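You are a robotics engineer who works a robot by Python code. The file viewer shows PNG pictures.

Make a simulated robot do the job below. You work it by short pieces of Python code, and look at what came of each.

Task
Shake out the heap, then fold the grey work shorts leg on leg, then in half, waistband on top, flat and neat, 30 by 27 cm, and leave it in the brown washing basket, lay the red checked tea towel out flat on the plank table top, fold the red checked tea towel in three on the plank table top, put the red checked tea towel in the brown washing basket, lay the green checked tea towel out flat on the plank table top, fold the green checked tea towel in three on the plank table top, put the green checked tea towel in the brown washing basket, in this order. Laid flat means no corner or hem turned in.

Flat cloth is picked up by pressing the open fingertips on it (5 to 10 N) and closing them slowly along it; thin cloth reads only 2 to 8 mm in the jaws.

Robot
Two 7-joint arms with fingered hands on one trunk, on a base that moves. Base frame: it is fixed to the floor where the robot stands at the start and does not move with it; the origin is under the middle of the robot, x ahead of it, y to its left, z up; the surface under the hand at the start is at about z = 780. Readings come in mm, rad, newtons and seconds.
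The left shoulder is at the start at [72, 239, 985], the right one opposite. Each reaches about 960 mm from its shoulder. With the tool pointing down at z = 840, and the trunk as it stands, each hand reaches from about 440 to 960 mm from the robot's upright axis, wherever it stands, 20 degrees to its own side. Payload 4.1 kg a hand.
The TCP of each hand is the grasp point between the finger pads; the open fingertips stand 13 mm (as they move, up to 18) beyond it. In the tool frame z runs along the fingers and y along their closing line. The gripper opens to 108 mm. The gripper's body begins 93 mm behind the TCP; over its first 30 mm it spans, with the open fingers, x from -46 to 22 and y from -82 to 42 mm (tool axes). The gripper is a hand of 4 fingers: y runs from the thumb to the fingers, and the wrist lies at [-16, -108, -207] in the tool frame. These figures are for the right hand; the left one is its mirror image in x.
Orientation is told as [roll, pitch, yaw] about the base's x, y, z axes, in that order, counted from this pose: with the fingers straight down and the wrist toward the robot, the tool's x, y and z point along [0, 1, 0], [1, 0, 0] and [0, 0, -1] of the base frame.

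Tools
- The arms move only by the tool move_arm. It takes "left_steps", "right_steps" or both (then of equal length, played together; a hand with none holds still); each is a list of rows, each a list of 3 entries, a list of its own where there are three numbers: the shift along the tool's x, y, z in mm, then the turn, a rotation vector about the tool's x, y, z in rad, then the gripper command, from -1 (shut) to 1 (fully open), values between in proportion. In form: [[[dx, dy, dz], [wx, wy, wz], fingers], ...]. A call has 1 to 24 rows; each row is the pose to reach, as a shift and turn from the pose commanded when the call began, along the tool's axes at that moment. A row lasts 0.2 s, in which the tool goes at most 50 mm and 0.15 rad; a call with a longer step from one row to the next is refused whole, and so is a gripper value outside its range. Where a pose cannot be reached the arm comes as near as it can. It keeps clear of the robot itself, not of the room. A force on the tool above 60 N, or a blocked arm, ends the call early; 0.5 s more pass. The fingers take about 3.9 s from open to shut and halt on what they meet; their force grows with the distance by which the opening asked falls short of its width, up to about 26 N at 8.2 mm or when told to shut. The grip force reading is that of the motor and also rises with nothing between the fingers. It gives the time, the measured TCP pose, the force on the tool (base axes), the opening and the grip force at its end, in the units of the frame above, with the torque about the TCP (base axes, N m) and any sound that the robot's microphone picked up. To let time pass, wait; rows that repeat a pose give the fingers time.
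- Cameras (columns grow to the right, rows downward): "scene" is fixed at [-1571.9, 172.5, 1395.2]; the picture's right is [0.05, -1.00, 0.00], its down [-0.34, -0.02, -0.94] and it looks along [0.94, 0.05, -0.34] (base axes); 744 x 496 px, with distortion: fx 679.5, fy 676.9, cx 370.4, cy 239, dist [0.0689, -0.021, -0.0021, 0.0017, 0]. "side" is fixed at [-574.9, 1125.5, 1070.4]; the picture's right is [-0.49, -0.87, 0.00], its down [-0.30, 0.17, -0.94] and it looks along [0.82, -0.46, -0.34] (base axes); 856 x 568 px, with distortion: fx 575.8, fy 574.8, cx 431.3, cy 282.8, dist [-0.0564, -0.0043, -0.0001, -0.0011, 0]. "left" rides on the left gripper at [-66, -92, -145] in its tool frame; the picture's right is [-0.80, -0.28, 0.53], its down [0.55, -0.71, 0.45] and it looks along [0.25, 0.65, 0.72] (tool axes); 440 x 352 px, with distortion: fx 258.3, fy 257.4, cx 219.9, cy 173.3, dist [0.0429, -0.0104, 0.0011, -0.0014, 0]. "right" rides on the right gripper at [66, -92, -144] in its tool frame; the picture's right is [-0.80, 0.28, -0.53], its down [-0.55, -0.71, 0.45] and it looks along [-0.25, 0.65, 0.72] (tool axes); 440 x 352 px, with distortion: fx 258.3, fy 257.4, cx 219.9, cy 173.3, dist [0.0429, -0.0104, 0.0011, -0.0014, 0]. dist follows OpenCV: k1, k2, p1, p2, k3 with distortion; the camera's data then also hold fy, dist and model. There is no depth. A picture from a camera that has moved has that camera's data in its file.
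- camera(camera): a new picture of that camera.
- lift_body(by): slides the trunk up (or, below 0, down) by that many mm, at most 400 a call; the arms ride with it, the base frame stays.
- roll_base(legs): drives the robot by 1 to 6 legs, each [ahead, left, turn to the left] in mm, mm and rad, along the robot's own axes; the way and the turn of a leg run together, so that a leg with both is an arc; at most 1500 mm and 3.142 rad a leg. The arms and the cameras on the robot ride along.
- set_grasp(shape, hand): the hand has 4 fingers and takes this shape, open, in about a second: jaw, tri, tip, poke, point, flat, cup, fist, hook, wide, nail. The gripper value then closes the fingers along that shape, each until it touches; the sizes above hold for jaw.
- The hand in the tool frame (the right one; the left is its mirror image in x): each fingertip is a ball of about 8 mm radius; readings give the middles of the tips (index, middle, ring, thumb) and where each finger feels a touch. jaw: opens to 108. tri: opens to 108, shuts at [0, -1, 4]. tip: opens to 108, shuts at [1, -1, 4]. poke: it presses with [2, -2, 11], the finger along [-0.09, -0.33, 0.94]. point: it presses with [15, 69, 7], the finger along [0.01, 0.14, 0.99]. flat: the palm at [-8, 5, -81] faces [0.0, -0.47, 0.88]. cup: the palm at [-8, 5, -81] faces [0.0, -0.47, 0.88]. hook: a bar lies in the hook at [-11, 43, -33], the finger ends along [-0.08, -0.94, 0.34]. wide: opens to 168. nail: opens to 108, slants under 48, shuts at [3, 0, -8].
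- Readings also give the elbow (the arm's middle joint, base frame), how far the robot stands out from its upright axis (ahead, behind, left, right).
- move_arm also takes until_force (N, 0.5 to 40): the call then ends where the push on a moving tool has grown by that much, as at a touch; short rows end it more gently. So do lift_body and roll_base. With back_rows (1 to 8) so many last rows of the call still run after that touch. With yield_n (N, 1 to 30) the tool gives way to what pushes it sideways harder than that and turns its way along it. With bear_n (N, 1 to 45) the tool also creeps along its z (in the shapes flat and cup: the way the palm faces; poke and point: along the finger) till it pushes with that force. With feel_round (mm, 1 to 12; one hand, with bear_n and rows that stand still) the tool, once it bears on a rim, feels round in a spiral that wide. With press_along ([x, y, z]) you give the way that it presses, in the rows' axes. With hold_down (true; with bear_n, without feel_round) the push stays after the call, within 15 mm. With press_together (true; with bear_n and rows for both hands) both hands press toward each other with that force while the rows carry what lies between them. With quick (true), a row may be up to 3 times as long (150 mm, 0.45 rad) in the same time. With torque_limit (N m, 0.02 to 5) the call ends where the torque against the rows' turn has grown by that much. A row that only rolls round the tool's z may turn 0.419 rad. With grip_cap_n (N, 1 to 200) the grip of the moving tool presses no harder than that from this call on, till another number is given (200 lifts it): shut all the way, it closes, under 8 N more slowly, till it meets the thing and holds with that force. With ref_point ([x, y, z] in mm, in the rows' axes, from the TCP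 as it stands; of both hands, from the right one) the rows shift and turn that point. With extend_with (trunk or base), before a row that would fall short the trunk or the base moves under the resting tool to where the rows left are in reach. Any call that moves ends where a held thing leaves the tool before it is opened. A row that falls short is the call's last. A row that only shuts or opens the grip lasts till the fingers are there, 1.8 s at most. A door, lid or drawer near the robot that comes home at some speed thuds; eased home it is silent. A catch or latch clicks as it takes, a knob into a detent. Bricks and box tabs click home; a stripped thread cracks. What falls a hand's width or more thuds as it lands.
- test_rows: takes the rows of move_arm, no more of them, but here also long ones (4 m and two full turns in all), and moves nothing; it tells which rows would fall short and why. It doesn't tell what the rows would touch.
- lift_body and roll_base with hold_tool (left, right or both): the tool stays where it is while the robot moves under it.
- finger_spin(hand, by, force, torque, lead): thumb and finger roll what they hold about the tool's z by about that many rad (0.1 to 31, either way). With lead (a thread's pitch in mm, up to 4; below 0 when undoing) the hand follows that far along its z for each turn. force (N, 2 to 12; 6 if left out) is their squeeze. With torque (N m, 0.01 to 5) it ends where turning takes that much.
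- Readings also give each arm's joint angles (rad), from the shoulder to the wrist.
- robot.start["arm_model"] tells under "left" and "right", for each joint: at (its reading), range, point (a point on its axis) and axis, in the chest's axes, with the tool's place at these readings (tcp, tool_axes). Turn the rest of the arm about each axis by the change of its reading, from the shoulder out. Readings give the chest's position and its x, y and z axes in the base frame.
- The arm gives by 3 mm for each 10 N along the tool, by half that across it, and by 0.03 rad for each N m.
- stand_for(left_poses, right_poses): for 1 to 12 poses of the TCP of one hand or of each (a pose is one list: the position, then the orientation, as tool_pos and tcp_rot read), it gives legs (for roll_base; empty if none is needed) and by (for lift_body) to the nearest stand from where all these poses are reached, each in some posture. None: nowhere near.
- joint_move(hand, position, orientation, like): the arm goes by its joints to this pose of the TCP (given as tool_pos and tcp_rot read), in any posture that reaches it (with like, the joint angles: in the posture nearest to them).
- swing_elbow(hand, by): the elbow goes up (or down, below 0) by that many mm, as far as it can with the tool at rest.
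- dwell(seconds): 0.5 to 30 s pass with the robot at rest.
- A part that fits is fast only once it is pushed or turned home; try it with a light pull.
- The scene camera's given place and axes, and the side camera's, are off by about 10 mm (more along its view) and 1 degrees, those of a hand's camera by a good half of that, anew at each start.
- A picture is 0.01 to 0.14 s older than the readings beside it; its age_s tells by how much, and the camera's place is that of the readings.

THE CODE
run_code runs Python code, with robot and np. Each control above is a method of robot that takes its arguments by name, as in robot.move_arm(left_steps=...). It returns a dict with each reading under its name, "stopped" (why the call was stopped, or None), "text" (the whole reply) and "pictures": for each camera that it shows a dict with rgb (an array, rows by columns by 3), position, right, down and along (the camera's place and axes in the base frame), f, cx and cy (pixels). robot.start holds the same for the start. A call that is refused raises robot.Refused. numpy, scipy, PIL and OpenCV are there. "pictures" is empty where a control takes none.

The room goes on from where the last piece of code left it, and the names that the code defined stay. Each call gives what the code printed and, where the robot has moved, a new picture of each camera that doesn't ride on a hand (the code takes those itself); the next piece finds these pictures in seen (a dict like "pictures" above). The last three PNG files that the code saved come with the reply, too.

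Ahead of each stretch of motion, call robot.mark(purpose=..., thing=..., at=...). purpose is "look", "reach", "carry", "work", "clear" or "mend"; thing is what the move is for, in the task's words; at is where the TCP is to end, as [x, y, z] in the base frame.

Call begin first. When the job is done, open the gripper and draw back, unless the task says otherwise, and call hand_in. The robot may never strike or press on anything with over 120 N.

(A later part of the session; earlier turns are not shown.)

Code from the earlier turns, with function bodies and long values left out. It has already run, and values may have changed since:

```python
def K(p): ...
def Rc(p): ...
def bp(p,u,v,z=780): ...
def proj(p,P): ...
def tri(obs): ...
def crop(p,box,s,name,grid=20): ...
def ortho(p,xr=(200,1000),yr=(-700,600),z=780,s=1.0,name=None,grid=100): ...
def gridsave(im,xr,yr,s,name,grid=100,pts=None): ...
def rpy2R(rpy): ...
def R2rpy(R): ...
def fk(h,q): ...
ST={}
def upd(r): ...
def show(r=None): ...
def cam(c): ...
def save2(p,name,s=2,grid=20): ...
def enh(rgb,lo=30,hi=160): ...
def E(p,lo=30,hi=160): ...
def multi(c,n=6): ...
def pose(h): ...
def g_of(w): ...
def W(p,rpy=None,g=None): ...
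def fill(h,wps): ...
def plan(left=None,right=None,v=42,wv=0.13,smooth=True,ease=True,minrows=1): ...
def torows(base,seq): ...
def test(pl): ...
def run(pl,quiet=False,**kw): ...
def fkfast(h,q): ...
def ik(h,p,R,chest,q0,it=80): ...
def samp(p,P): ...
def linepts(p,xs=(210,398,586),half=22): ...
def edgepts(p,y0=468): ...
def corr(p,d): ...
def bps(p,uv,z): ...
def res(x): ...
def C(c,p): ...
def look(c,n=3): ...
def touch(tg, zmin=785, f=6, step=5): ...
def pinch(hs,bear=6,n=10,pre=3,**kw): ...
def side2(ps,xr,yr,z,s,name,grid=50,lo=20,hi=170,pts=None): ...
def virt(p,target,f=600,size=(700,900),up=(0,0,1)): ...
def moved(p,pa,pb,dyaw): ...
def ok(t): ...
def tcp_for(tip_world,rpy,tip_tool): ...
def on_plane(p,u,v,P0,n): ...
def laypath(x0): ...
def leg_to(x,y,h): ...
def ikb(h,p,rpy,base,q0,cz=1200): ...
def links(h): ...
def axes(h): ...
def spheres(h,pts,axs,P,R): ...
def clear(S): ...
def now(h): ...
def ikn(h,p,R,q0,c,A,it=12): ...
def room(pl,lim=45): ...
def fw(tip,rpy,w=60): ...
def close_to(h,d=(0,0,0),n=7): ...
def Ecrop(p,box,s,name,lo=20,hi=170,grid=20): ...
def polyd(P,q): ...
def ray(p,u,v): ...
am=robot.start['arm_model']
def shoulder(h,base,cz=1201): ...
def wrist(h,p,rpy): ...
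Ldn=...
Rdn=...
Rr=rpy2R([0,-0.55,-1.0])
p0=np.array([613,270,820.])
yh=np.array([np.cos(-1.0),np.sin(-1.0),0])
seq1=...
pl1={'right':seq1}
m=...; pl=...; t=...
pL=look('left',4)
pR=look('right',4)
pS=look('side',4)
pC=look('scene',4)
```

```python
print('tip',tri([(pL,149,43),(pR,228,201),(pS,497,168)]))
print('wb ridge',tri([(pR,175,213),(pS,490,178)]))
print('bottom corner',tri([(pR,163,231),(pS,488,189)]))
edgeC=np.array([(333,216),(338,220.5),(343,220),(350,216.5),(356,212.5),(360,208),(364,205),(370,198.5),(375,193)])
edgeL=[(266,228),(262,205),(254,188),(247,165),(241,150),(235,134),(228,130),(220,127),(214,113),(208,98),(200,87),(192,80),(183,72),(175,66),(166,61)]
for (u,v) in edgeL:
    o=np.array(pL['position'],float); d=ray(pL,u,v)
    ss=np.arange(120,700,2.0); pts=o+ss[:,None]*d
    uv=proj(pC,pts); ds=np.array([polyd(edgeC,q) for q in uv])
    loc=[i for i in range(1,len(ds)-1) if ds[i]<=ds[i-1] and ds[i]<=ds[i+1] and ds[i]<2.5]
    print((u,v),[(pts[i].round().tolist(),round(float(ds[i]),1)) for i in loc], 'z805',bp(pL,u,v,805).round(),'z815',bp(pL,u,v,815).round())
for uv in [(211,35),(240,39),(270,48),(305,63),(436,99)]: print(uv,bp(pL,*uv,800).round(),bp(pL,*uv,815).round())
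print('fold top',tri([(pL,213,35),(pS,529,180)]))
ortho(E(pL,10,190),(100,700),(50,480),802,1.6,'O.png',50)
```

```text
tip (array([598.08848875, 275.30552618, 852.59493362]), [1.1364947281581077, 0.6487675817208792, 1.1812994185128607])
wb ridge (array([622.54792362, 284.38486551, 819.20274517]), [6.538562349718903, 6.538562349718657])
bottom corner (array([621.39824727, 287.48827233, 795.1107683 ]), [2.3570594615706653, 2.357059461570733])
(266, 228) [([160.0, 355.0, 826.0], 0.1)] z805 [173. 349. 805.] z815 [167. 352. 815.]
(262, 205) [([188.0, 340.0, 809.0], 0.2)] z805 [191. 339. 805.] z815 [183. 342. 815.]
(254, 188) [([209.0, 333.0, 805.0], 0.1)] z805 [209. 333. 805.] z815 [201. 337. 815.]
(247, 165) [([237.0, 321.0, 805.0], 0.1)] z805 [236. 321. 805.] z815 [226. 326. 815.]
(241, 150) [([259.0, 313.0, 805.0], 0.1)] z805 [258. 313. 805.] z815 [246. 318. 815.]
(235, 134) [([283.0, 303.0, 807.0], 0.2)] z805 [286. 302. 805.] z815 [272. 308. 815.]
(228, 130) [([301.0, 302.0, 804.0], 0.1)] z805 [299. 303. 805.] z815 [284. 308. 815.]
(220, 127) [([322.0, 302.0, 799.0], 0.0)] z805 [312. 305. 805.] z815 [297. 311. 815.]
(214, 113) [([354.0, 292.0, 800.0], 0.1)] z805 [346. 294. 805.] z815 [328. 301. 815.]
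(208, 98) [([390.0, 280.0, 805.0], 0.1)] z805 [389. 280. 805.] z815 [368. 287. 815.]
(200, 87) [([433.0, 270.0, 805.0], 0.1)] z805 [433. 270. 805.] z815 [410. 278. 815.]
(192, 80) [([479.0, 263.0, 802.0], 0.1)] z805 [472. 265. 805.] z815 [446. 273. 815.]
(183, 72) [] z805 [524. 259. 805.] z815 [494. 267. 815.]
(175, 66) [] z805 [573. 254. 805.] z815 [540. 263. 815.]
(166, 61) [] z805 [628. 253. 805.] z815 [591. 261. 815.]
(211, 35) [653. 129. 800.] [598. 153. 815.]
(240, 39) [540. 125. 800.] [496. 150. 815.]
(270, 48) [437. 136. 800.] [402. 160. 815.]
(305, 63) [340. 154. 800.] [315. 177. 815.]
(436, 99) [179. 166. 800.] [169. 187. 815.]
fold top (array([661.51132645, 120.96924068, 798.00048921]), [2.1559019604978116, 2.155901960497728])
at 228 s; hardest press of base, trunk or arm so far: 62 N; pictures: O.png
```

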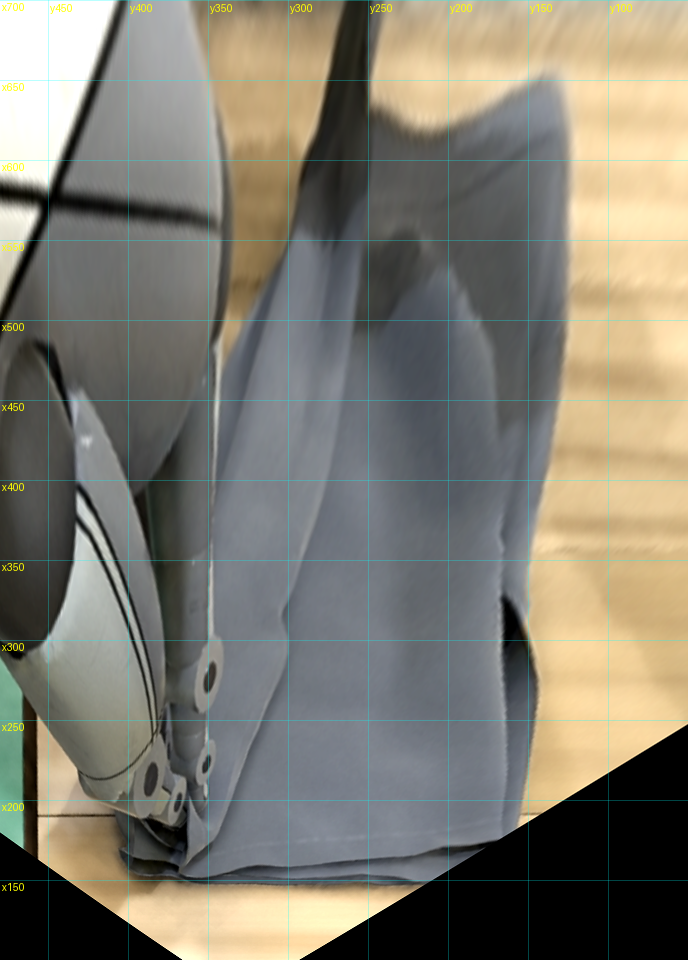

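```python
base=tuple(ST['robot x, y, heading']); print(base)
rng=np.array(am['right']['range'])
path=[([410,130,960],[0,-0.6,1.15]),([385,250,860],[0,-0.7,1.2]),([385,300,900],[0,-0.3,1.2]),([390,385,820],[0,0.2,1.2])]
for q0 in ([0.8,0.8,-1,1.8,0.5,-0.8,0.8],[0.3,1.2,-1,2.2,0.3,-0.5,1.0],[1.2,1.3,-1.6,2.0,0.5,-0.8,1.5]):
    q=np.array(q0,float)
    for p,r in path:
        q,e,pts=ikb('right',p,r,base,q)
        print(np.round(q,2),round(e,2),'margin',np.round(min((q-rng[:,0]).min(),(rng[:,1]-q).min()),2),'elbow',pts[3].round())
    print()
```

```text
(-181.2, 143.0, 0.675)
[-0.62  1.32  0.03  2.22 -0.44  0.01  1.53] 0.0 margin 0.29 elbow [ 176. -352. 1127.]
[-0.19  0.99 -0.46  2.06 -0.61 -0.09  1.37] 0.0 margin 0.45 elbow [ 197. -266.  976.]
[ 0.65  1.37 -1.24  2.31  0.06 -0.61  1.3 ] 0.0 margin 0.21 elbow [ 364. -187. 1147.]
[ 0.96  0.95 -1.29  1.99  0.85 -1.05  0.84] 0.0 margin 0.52 elbow [ 407.  -18. 1100.]

[-0.62  1.32  0.04  2.22 -0.47  0.01  1.56] 0.0 margin 0.3 elbow [ 176. -352. 1127.]
[-0.19  0.99 -0.46  2.06 -0.62 -0.09  1.38] 0.0 margin 0.45 elbow [ 197. -266.  977.]
[ 0.65  1.37 -1.24  2.31  0.06 -0.61  1.31] 0.0 margin 0.21 elbow [ 365. -187. 1147.]
[ 0.96  0.95 -1.29  1.99  0.85 -1.05  0.84] 0.0 margin 0.52 elbow [ 407.  -18. 1100.]

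[ 0.13  1.94 -0.9   2.14 -1.71 -0.5   2.98] 65.29 margin 0.02 elbow [ 273. -275. 1318.]
[ 0.01  1.25 -0.65  1.98 -1.57 -0.22  2.59] 0.0 margin 0.41 elbow [ 273. -265. 1062.]
[ 0.72  1.39 -1.33  2.3   0.   -0.59  1.39] 0.0 margin 0.22 elbow [ 369. -183. 1161.]
[ 0.97  0.96 -1.31  1.99  0.85 -1.04  0.84] 0.0 margin 0.52 elbow [ 408.  -18. 1103.]
at 228 s; hardest press of base, trunk or arm so far: 62 N; pictures: none, as the robot has not moved
```

```python
pl=plan(right=[W([540,270,925],[0,-0.5,-0.65],g_of(50)),W([460,150,975],[0,-0.45,-0.1],g_of(56))],v=42)
t=test(pl); m=room(pl); print(ok(t),m)
if ok(t) and m>15:
    robot.mark(purpose='reach',thing='grey work shorts',at=[410,130,960])
    run(pl,quiet=True)
    try:
        r=robot.joint_move(hand='right',position=[410,130,960],orientation=[0,-0.6,1.15],like=[-0.3,1.3,-0.35,2.2,-0.45,0,1.45]); upd(r); show(); print(r['text'][:300])
    except robot.Refused as e: print('REF',e)
    pR=look('right',3); Ecrop(pR,(0,0,440,352),2,'R.png',lo=10,hi=170)
```

```text
TEST 8 rows: every row is in reach
right fingertips at the last pose, as now bent (base frame): [[488.0, 154.0, 983.0], [486.0, 136.0, 983.0], [484.0, 119.0, 987.0], [434.0, 149.0, 959.0]]
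ROOM right {} end q [ 1.76  1.29 -2.07  2.41 -2.54  1.73 -0.76]
True 73
NOTE ["right joints allow a turn about the tool's z of: [4.538, -1.222]", 'hardest press of base, trunk or arm so far: 62 N', 'stops so far: 1']
t 235.6 stopped None base [-181.2, 143.0, 0.675] chest [-175.2, 144.2, 1202.0]
  left [187.3, 372.9, 822.8] [-0.297, -0.152, -0.302] F [3.1, -0.5, 2.7] w 0.0 gf 26.7 elb [-97.0, 728.0, 1155.0] q [1.29, 0.76, -2.0, 2.09, -0.16, -0.41, 1.87]
  right [410.4, 129.9, 960.0] [0.005, -0.595, 1.148] F [0.4, 2.4, -0.3] w 55.6 gf 0.3 elb [169.0, -350.0, 1131.0] q [-0.64, 1.32, 0.04, 2.28, -0.15, -0.04, 1.22]
time_s: 235.6
left_tool_pos: [187.3, 372.9, 822.8]
left_tcp_rot: [-0.297, -0.152, -0.302]
left_wrist_force: [3.1, -0.5, 2.7]
left_torque: [0.34, 0.66, -0.04]
left_grip_width: 0.0
left_grip_force: 26.7
left_shape: jaw
left_fingertips: [[-9.4, 3.1, 4.5], [13.3, -0.9, 3.6], [27.0, 0.1, 0.1], [-2.4, -4.
at 236 s; hardest press of base, trunk or arm so far: 62 N; pictures: scene, side, R.png
```

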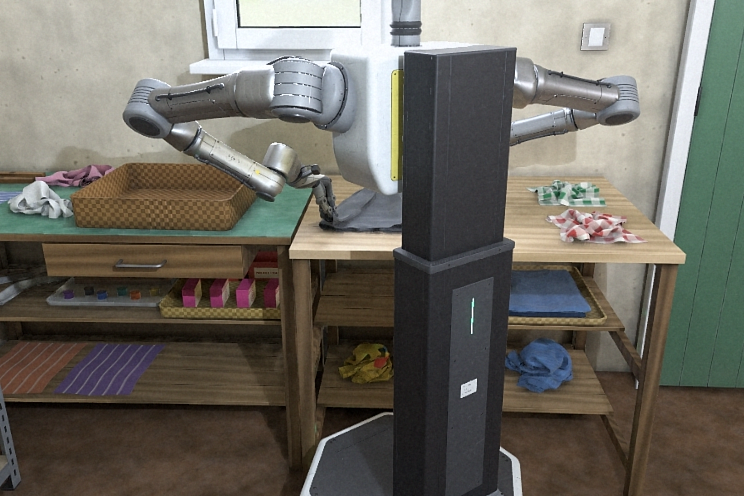

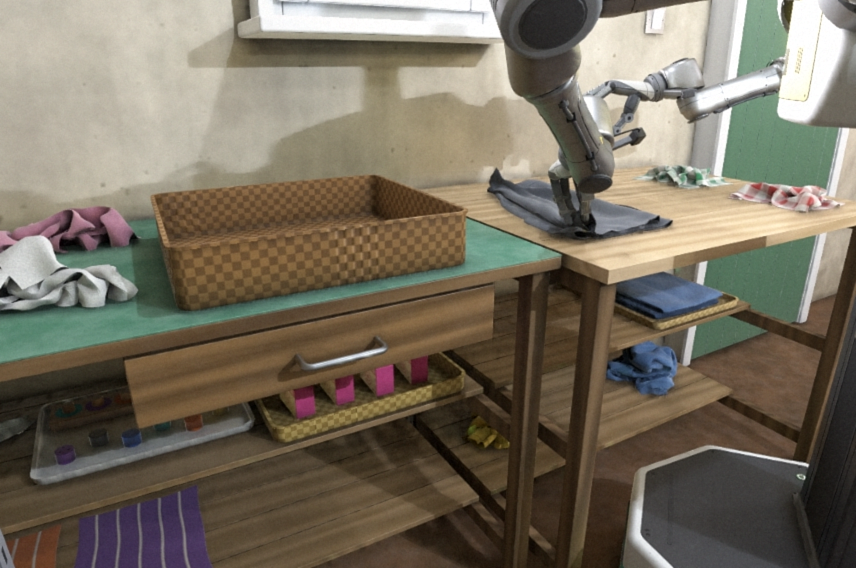

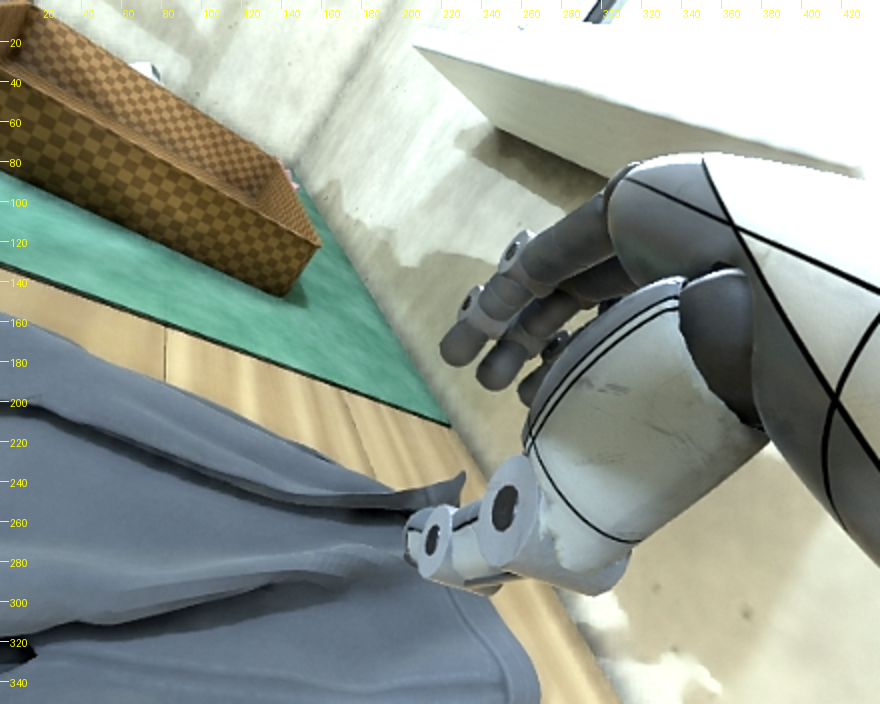

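```python
pL=look('left',4); pR=look('right',4)
Ecrop(pR,(0,150,280,352),4,'R.png',lo=30,hi=150,grid=10)
edgeR=np.array([(0,196),(15,200),(25,201),(45,211),(70,221),(100,234),(125,245),(150,250),(175,251),(200,252)])
edgeL=[(235,134),(228,130),(220,127),(214,113),(208,98),(200,87),(192,80),(183,72),(175,66),(166,61)]
for (u,v) in edgeL:
    o=np.array(pL['position'],float); d=ray(pL,u,v)
    ss=np.arange(120,700,2.0); pts=o+ss[:,None]*d
    uv=proj(pR,pts); ds=np.array([polyd(edgeR,q) for q in uv])
    loc=[i for i in range(1,len(ds)-1) if ds[i]<=ds[i-1] and ds[i]<=ds[i+1] and ds[i]<2.5]
    print((u,v),[(pts[i].round().tolist(),uv[i].round().tolist(),round(float(ds[i]),1)) for i in loc])
print(pR['position'])
ortho(E(pR,30,150),(250,700),(50,450),800,2,'O.png',50)
```

```text
(235, 134) []
(228, 130) [([307.0, 299.0, 799.0], [5.0, 198.0], 0.4)]
(220, 127) [([323.0, 302.0, 799.0], [22.0, 201.0], 0.3)]
(214, 113) [([358.0, 290.0, 799.0], [57.0, 216.0], 0.1)]
(208, 98) [([402.0, 275.0, 799.0], [96.0, 233.0], 0.3)]
(200, 87) [([451.0, 264.0, 797.0], [133.0, 247.0], 0.1)]
(192, 80) [([483.0, 262.0, 801.0], [156.0, 250.0], 0.1)]
(183, 72) [([516.0, 261.0, 808.0], [178.0, 251.0], 0.2)]
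(175, 66) [([546.0, 261.0, 813.0], [196.0, 252.0], 0.0)]
(166, 61) []
[ 286.44010596   13.4751382  1021.76122085]
at 236 s; hardest press of base, trunk or arm so far: 62 N; pictures: R.png, O.png
```

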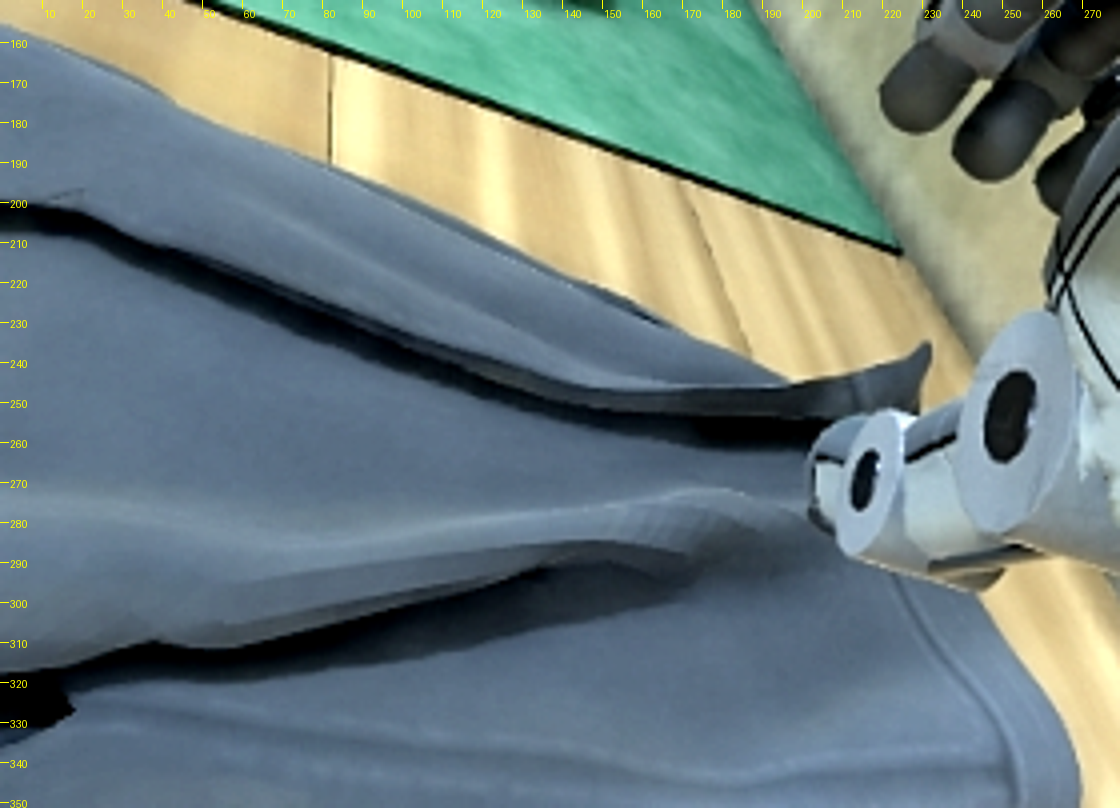

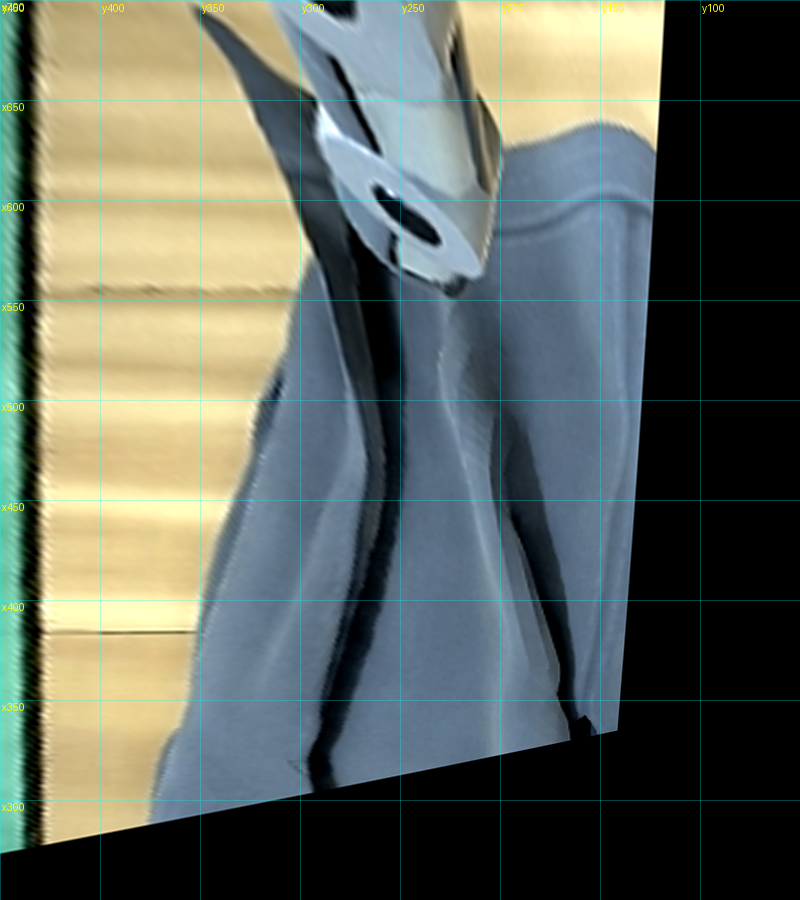

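```python
pl=plan(left=[W([192,355,880],[-0.25,-0.2,-0.3],-1),W([205,300,945],[-0.15,-0.2,-0.3],-1)],right=[W([405,140,935],[0,-0.65,1.17],g_of(56)),W([400,155,905],[0,-0.7,1.2],g_of(56))],v=30)
t=test(pl); m=room(pl); print(ok(t),m)
if ok(t) and m>15:
    robot.mark(purpose='reach',thing='grey work shorts',at=[400,155,905])
    run(pl)
    pL=look('left',4); pR=look('right',4); pS=look('side',3)
    Ecrop(pR,(0,0,440,352),2,'R.png',lo=20,hi=160); Ecrop(pL,(0,0,440,352),2,'L.png',lo=20,hi=160)
    Ecrop(pS,(470,100,720,270),4,'S.png',lo=10,hi=190)
```

```text
TEST 6 rows: every row is in reach
left fingertips at the last pose, as now bent (base frame): [[206.0, 289.0, 942.0], [209.0, 312.0, 939.0], [213.0, 326.0, 941.0], [201.0, 299.0, 941.0]]
right fingertips at the last pose, as now bent (base frame): [[402.0, 186.0, 925.0], [420.0, 180.0, 925.0], [435.0, 171.0, 928.0], [394.0, 130.0, 879.0]]
ROOM left {} end q [ 1.64  0.62 -1.99  2.35  0.06 -0.79  1.94]
ROOM right {} end q [-0.49  1.1  -0.15  2.17 -0.24  0.06  1.09]
True 99
t 237.3 stopped None base [-181.2, 143.0, 0.675] chest [-174.9, 143.8, 1201.8]
  left [205.4, 300.5, 945.7] [-0.15, -0.201, -0.302] F [2.8, -1.2, -1.0] w 0.0 gf 25.9 elb [-15.0, 681.0, 1266.0] q [1.64, 0.62, -1.98, 2.36, 0.07, -0.8, 1.93]
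  right [400.0, 155.2, 904.9] [-0.005, -0.705, 1.203] F [1.6, 1.7, -0.2] w 55.6 gf 0.1 elb [145.0, -328.0, 1040.0] q [-0.5, 1.09, -0.14, 2.17, -0.24, 0.07, 1.08]
NOTE ["left joints allow a turn about the tool's z of: [6.283, -1.571]", "right joints allow a turn about the tool's z of: [1.222, -4.538]", 'hardest press of base, trunk or arm so far: 62 N', 'stops so far: 1']
at 238 s; hardest press of base, trunk or arm so far: 62 N; pictures: scene, side, R.png, L.png, S.png
```

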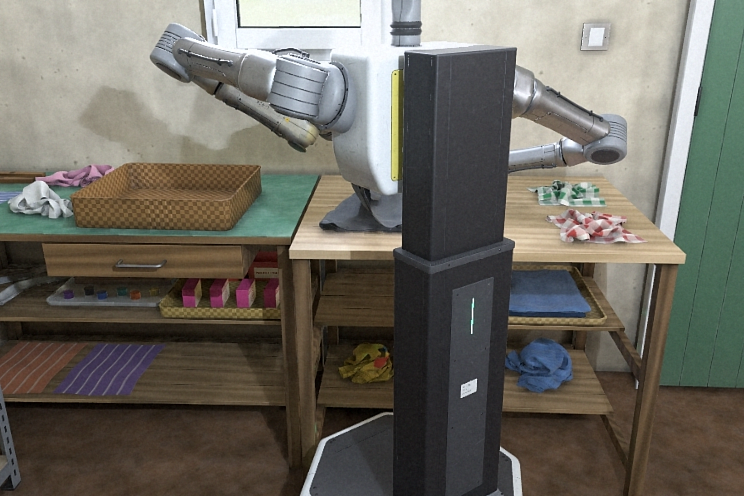

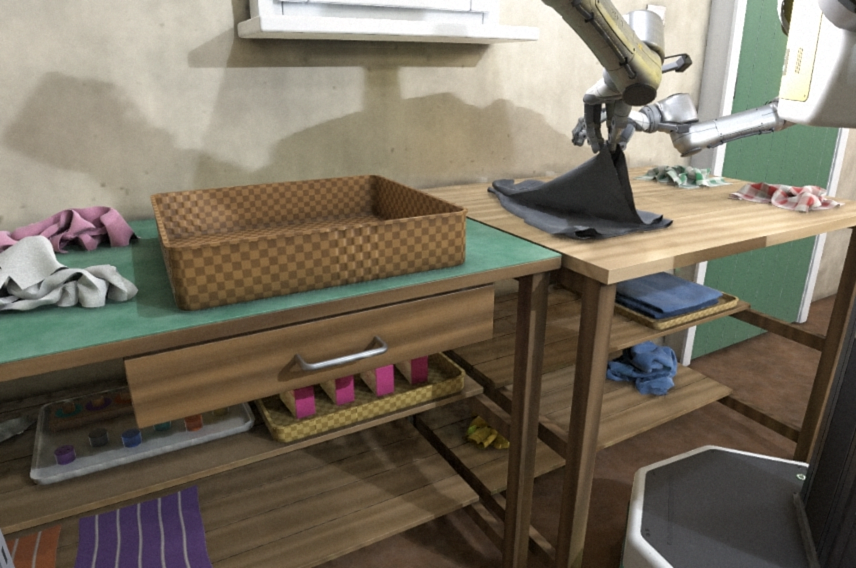

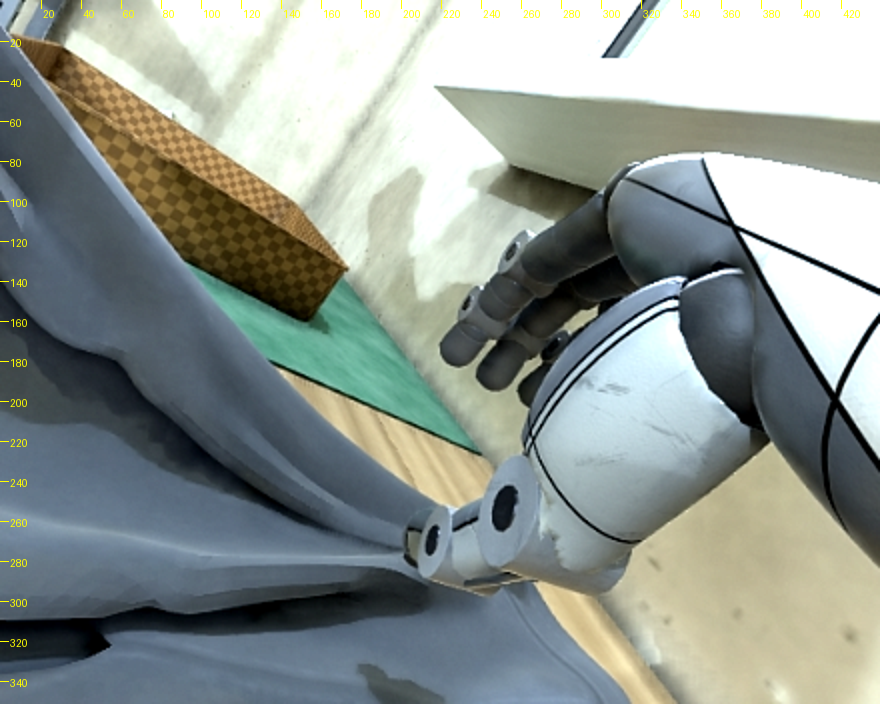

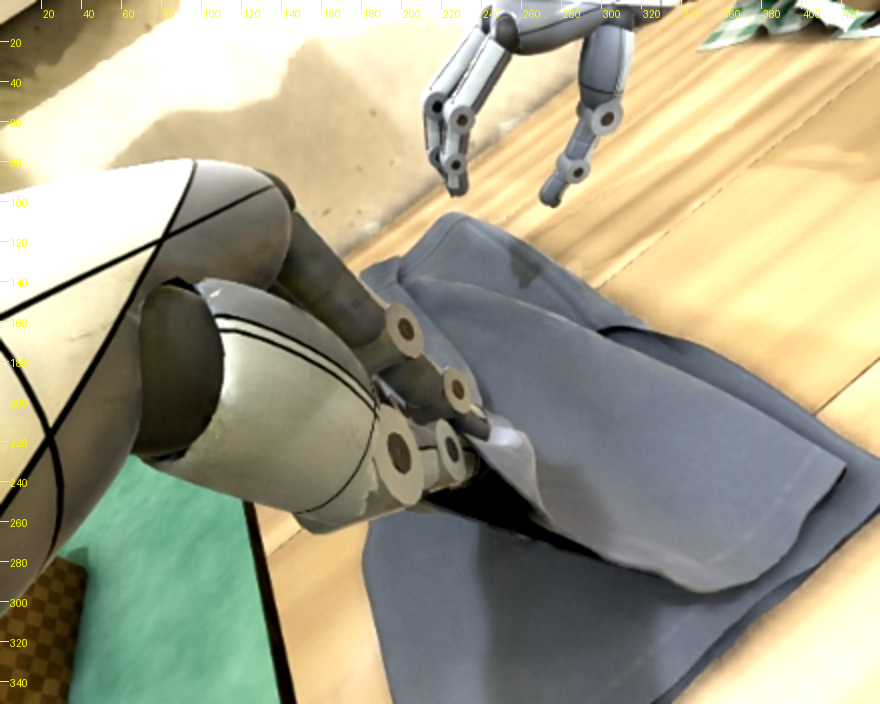

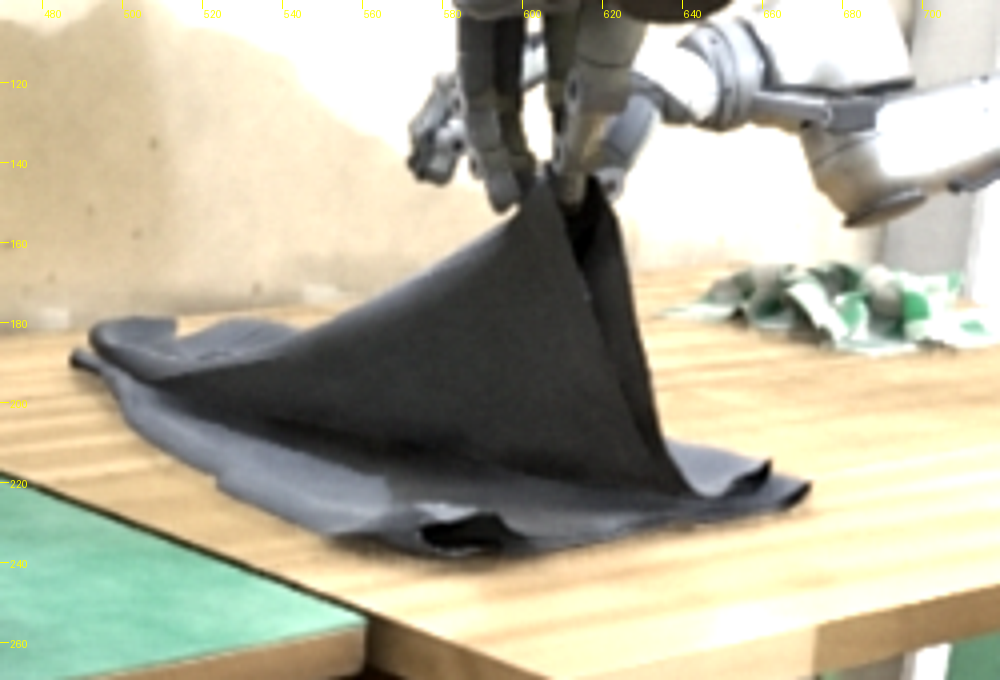

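```python
Ecrop(pR,(0,60,240,330),4,'R.png',lo=30,hi=140,grid=10)
Ecrop(pL,(170,100,320,290),6,'L.png',lo=40,hi=150,grid=10)
ortho(E(pR,30,150),(200,700),(50,450),800,2,'O.png',50)
```

```text
at 238 s; hardest press of base, trunk or arm so far: 62 N; pictures: R.png, L.png, O.png
```

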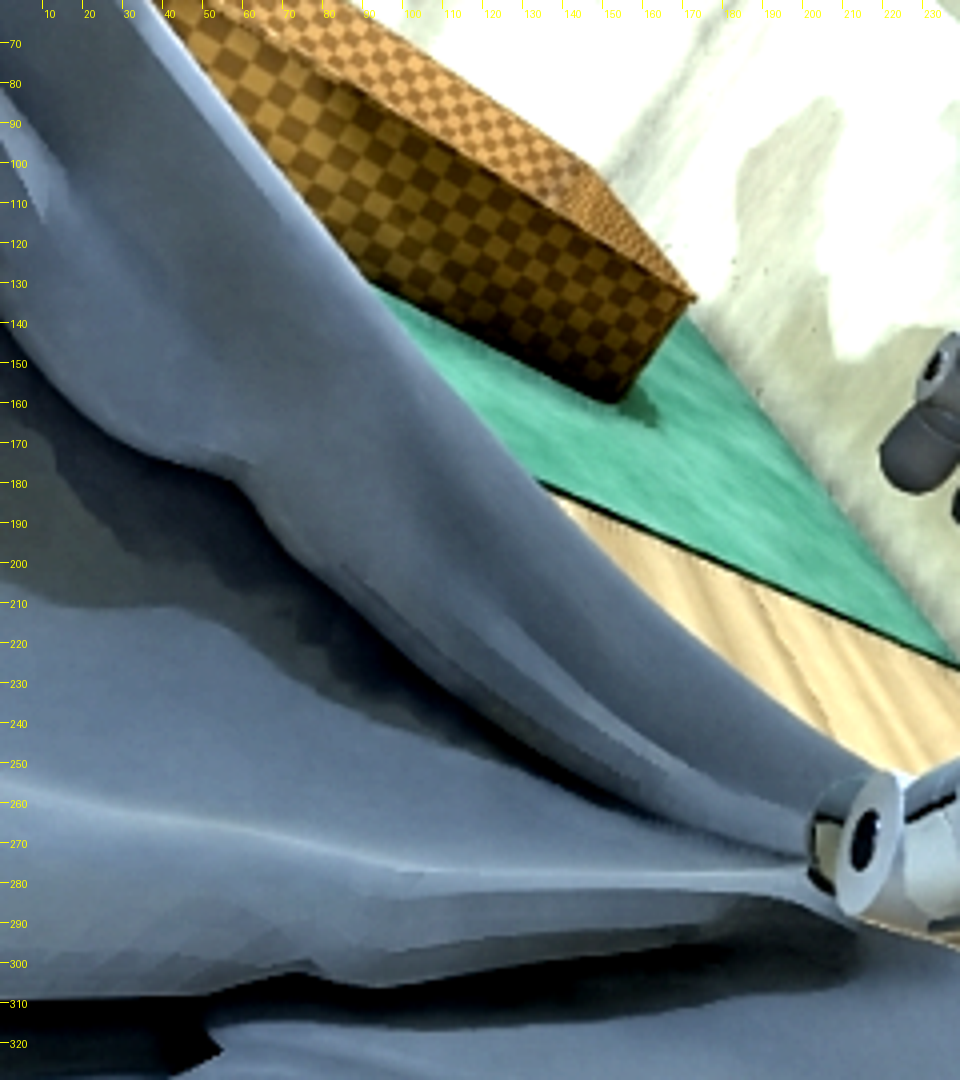

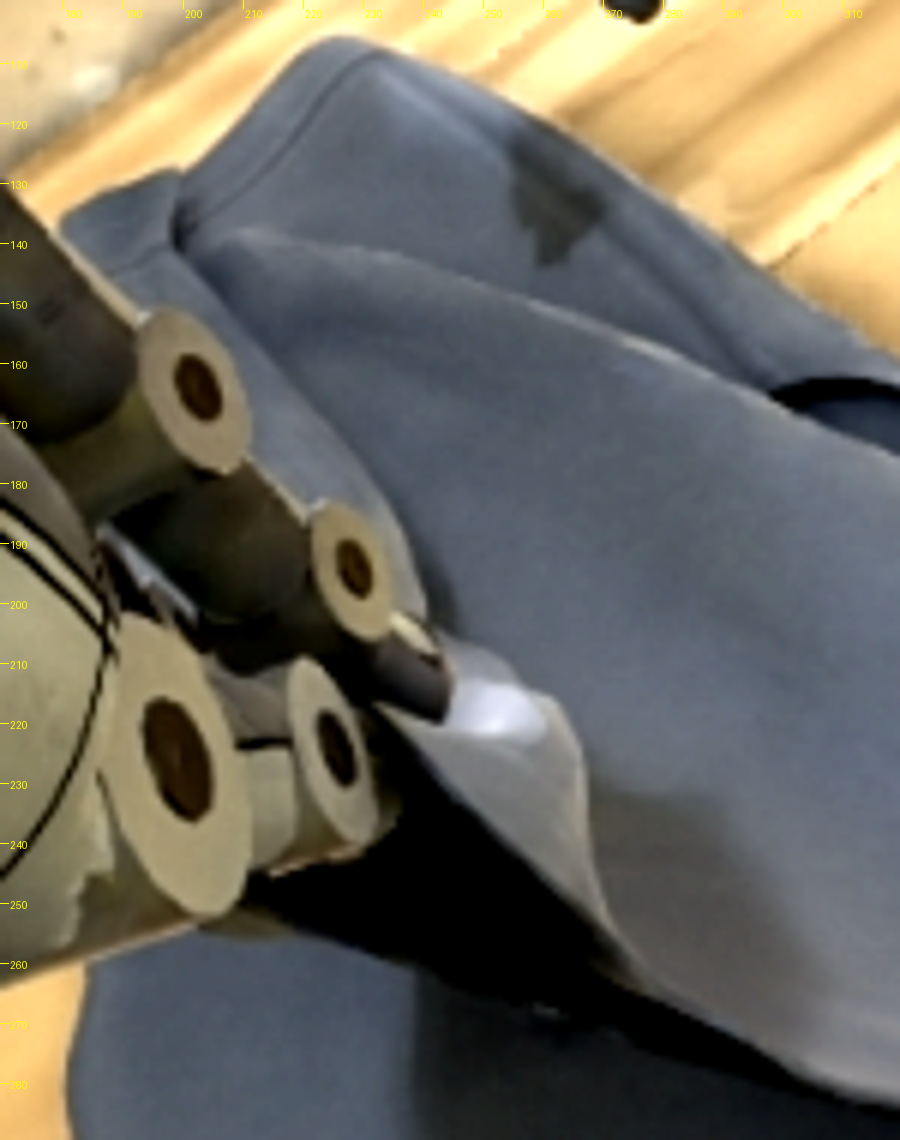

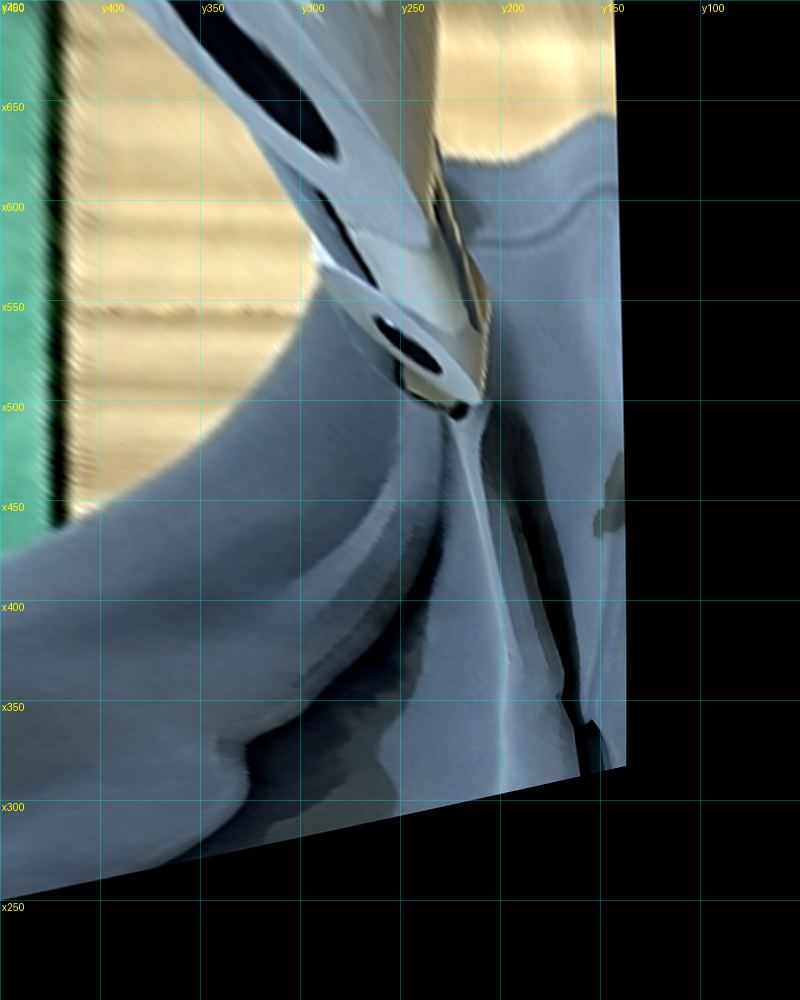

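```python
edgeR=np.array([(0,140),(15,159),(30,171),(45,176),(58,180),(70,196),(90,214),(110,232),(130,247),(150,260),(175,268),(200,275)])
edgeL=[(254,212),(249,207),(243,206),(240,200),(238,191),(234,183),(228,174),(220,164),(212,155),(205,147),(199,141)]
for (u,v) in edgeL:
    o=np.array(pL['position'],float); d=ray(pL,u,v)
    ss=np.arange(120,700,2.0); pts=o+ss[:,None]*d
    uv=proj(pR,pts); ds=np.array([polyd(edgeR,q) for q in uv])
    loc=[i for i in range(1,len(ds)-1) if ds[i]<=ds[i-1] and ds[i]<=ds[i+1] and ds[i]<2.5]
    print((u,v),[(pts[i].round().tolist(),uv[i].round().tolist(),round(float(ds[i]),1)) for i in loc])
# ridge from right cam and side cam
ridR=np.array([(38,60),(65,95),(92,130),(135,180),(170,215),(210,250)])
for (u,v) in [(590,158),(580,165),(570,171),(560,176),(550,181),(540,187),(525,192)]:
    o=np.array(pS['position'],float); d=ray(pS,u,v)
    ss=np.arange(900,1700,2.0); pts=o+ss[:,None]*d
    uv=proj(pR,pts); ds=np.array([polyd(ridR,q) for q in uv]); i=ds.argmin()
    print('ridge',(u,v),pts[i].round(),round(ds[i],1))
```

```text
(254, 212) [([295.0, 265.0, 831.0], [28.0, 169.0], 0.1)]
(249, 207) [([307.0, 265.0, 831.0], [44.0, 175.0], 0.3)]
(243, 206) [([317.0, 269.0, 828.0], [56.0, 179.0], 0.2)]
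(240, 200) [([341.0, 265.0, 816.0], [77.0, 202.0], 0.1)]
(238, 191) [([368.0, 257.0, 808.0], [100.0, 223.0], 0.1)]
(234, 183) [([400.0, 251.0, 797.0], [126.0, 244.0], 0.3)]
(228, 174) [([438.0, 245.0, 790.0], [154.0, 261.0], 0.3)]
(220, 164) [([478.0, 242.0, 789.0], [182.0, 270.0], 0.2)]
(212, 155) []
(205, 147) []
(199, 141) []
ridge (590, 158) [266. 292. 918.] 12.6
ridge (580, 165) [263. 320. 906.] 3.1
ridge (570, 171) [280. 329. 893.] 0.0
ridge (560, 176) [304. 334. 880.] 0.0
ridge (550, 181) [328. 337. 866.] 0.0
ridge (540, 187) [392. 309. 841.] 1.4
ridge (525, 192) [404. 340. 831.] 0.3
at 238 s; hardest press of base, trunk or arm so far: 62 N; pictures: none, as the robot has not moved
```

```python
print(ST['right_fingertips'])
th=np.array(ST['right_fingertips'][3]); rp=[0,-0.8,1.25]
a=tcp_for([330,200,845],rp,th); b=tcp_for([322,243,810],rp,th)
print(a,b)
pl=plan(right=[W(a,rp,g_of(56)),W(b,rp,g_of(56))],v=25)
t=test(pl); m=room(pl); print(ok(t),m)
if ok(t) and m>10:
    robot.mark(purpose='reach',thing='grey work shorts',at=np.round(b).tolist())
    run(pl)
    pL=look('left',4); pR=look('right',4)
    Ecrop(pR,(100,100,340,352),4,'R.png',lo=20,hi=160); Ecrop(pL,(140,60,400,300),4,'L.png',lo=20,hi=160)
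```

```text
[[8.8, 35.4, 4.3], [-9.4, 36.2, 4.3], [-27.4, 35.5, 0.5], [-2.5, -36.3, 3.1]]
[334.90096892 222.67820166 873.1998169 ] [326.90096892 265.67820166 838.1998169 ]
TEST 8 rows: every row is in reach
right fingertips at the last pose, as now bent (base frame): [[327.0, 294.0, 861.0], [345.0, 289.0, 861.0], [361.0, 281.0, 864.0], [323.0, 243.0, 810.0]]
ROOM right {'table': (17, 'wrist', 7)} end q [-0.31  0.75 -0.44  2.1  -0.42 -0.01  0.92]
True 17
t 239.8 stopped None base [-181.2, 143.0, 0.675] chest [-175.2, 144.5, 1201.8]
  left [205.1, 300.3, 945.6] [-0.15, -0.201, -0.302] F [2.2, -1.5, -0.8] w 0.0 gf 25.7 elb [-15.0, 681.0, 1266.0] q [1.64, 0.62, -1.98, 2.36, 0.07, -0.8, 1.93]
  right [326.8, 265.5, 838.5] [0.004, -0.799, 1.243] F [1.3, 2.0, -1.1] w 55.6 gf 0.0 elb [112.0, -249.0, 923.0] q [-0.32, 0.75, -0.44, 2.11, -0.4, -0.01, 0.9]
NOTE ["right joints allow a turn about the tool's z of: [1.396, -4.363]", 'hardest press of base, trunk or arm so far: 62 N', 'stops so far: 1']
at 240 s; hardest press of base, trunk or arm so far: 62 N; pictures: scene, side, R.png, L.png
```

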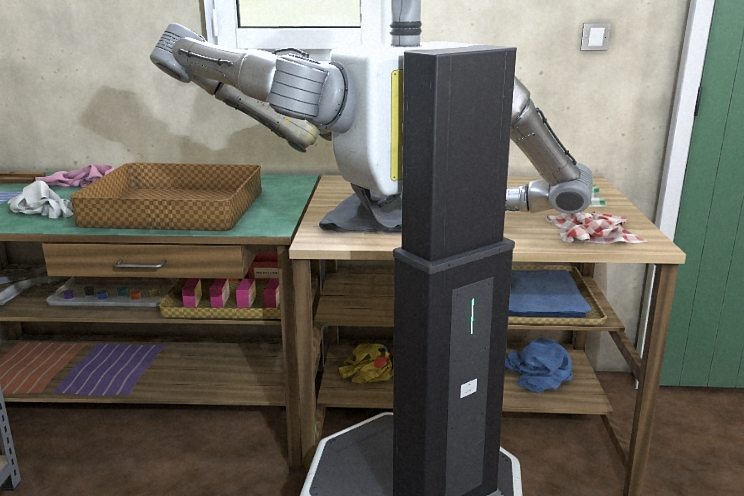

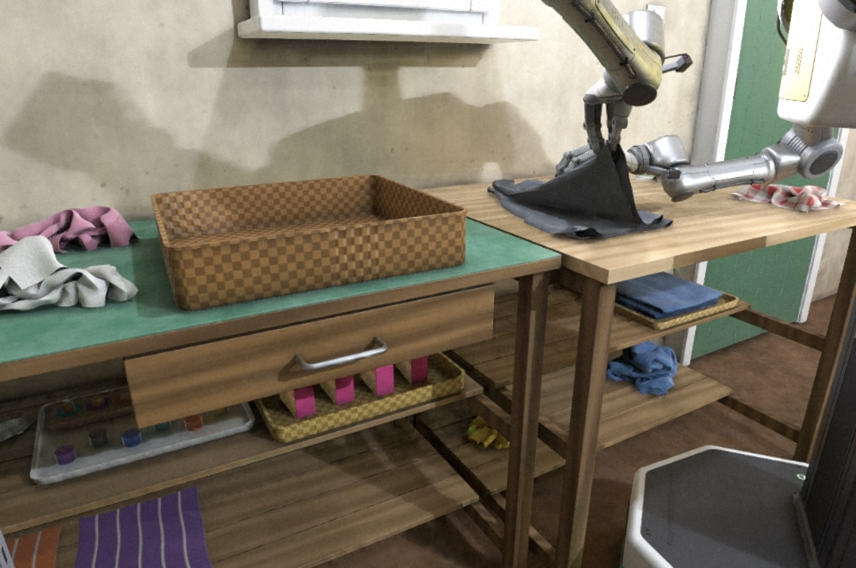

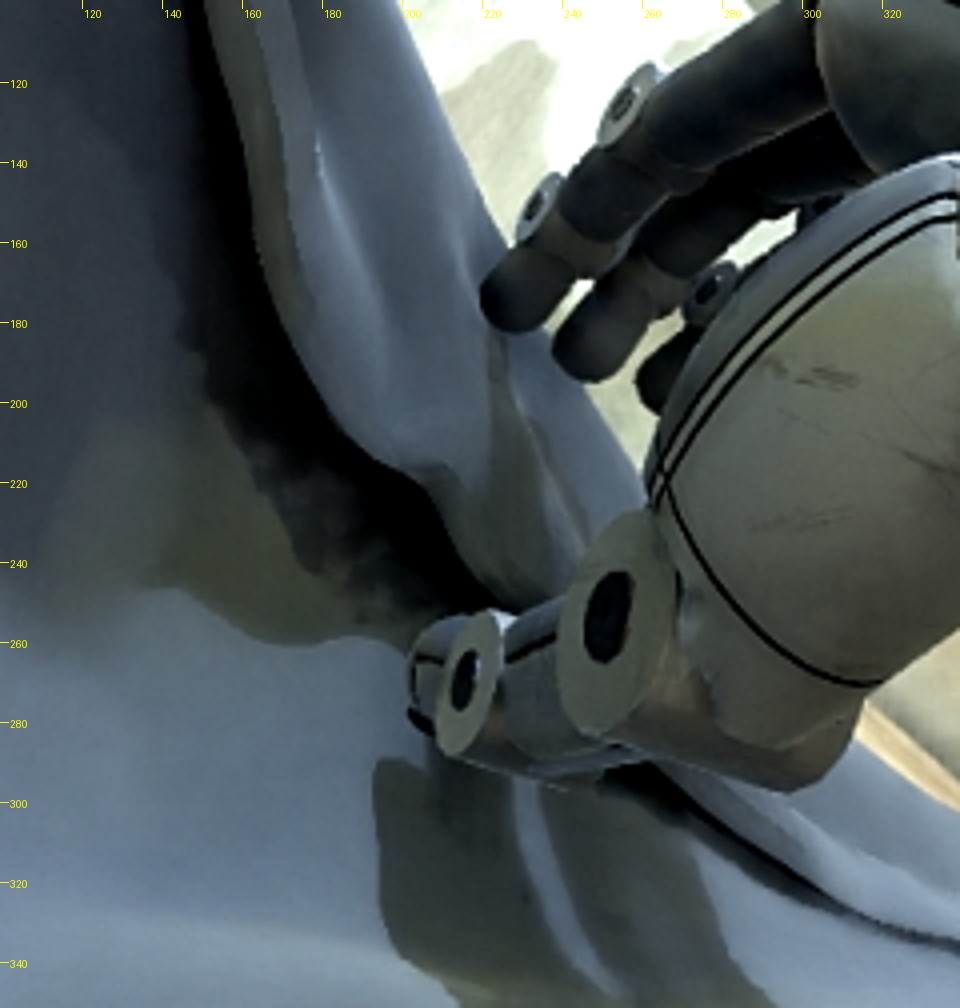

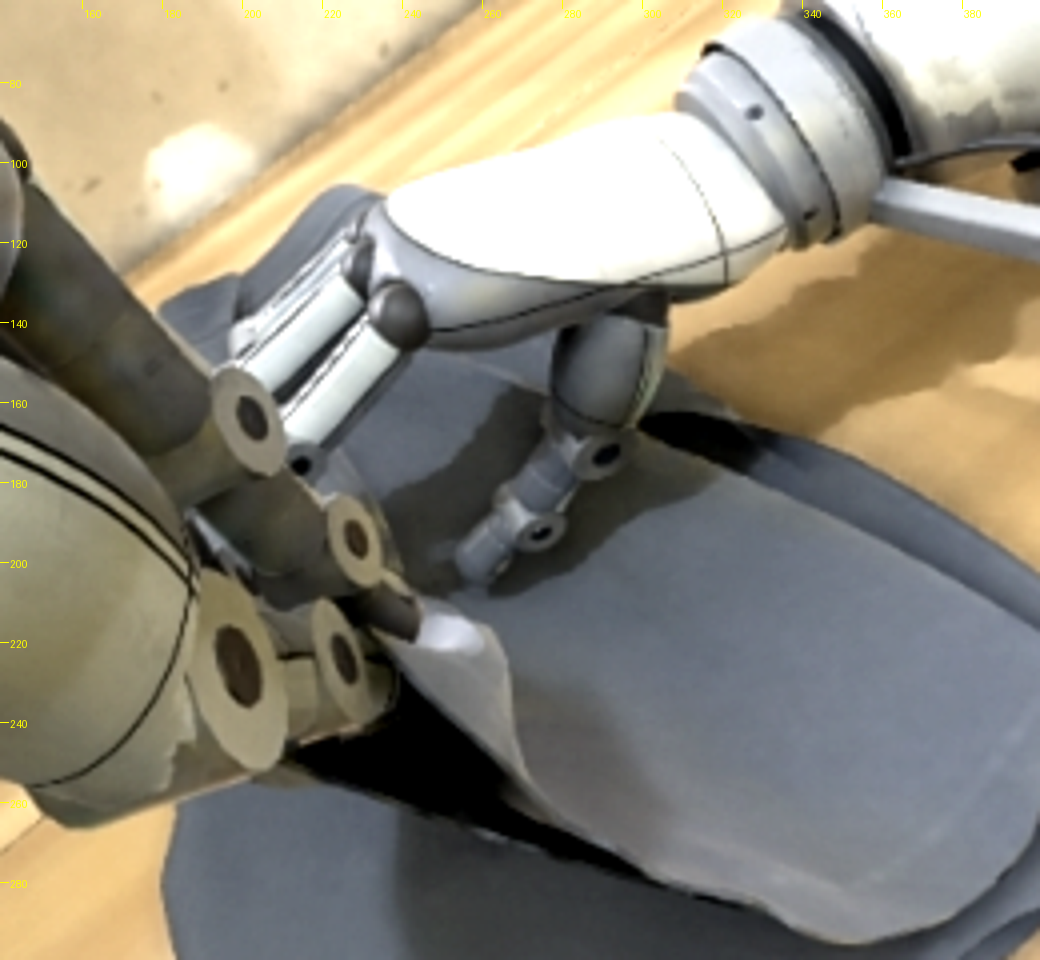

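```python
rp=[0,-0.76,1.25]
pts=[[325,255,806],[327,268,805],[331,280,805],[336,288,808],[340,288,820],[341,285,834]]
pl={'right':[(tcp_for(p,rp,th),rpy2R(rp),g_of(56)) for p in pts]}
t=test(pl); m=room(pl); print(ok(t),m)
if ok(t) and m>10:
    robot.mark(purpose='reach',thing='grey work shorts',at=np.round(pl['right'][-1][0]).tolist())
    run(pl)
    pL=look('left',4); pR=look('right',4)
    Ecrop(pR,(100,100,340,352),4,'R.png',lo=10,hi=140); Ecrop(pL,(140,60,400,300),4,'L.png',lo=20,hi=160)
```

```text
TEST 6 rows: every row is in reach
right fingertips at the last pose, as now bent (base frame): [[346.0, 339.0, 882.0], [365.0, 333.0, 883.0], [380.0, 325.0, 886.0], [342.0, 285.0, 834.0]]
ROOM right {'table': (20, 'wrist', 1)} end q [-0.13  0.83 -0.55  2.13 -0.35 -0.19  0.96]
True 20
t 241.5 stopped None base [-181.2, 143.0, 0.675] chest [-175.0, 144.6, 1201.8]
  left [205.1, 300.3, 945.4] [-0.15, -0.201, -0.302] F [1.6, -1.8, 0.1] w 0.0 gf 25.4 elb [-15.0, 681.0, 1265.0] q [1.64, 0.62, -1.98, 2.36, 0.06, -0.8, 1.93]
  right [346.2, 308.3, 860.8] [-0.002, -0.759, 1.257] F [0.9, 2.5, -2.6] w 55.6 gf 0.2 elb [179.0, -224.0, 931.0] q [-0.13, 0.83, -0.55, 2.13, -0.34, -0.18, 0.95]
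NOTE ["right joints allow a turn about the tool's z of: [1.571, -3.84]", 'hardest press of base, trunk or arm so far: 62 N', 'stops so far: 1']
at 242 s; hardest press of base, trunk or arm so far: 62 N; pictures: scene, side, R.png, L.png
```

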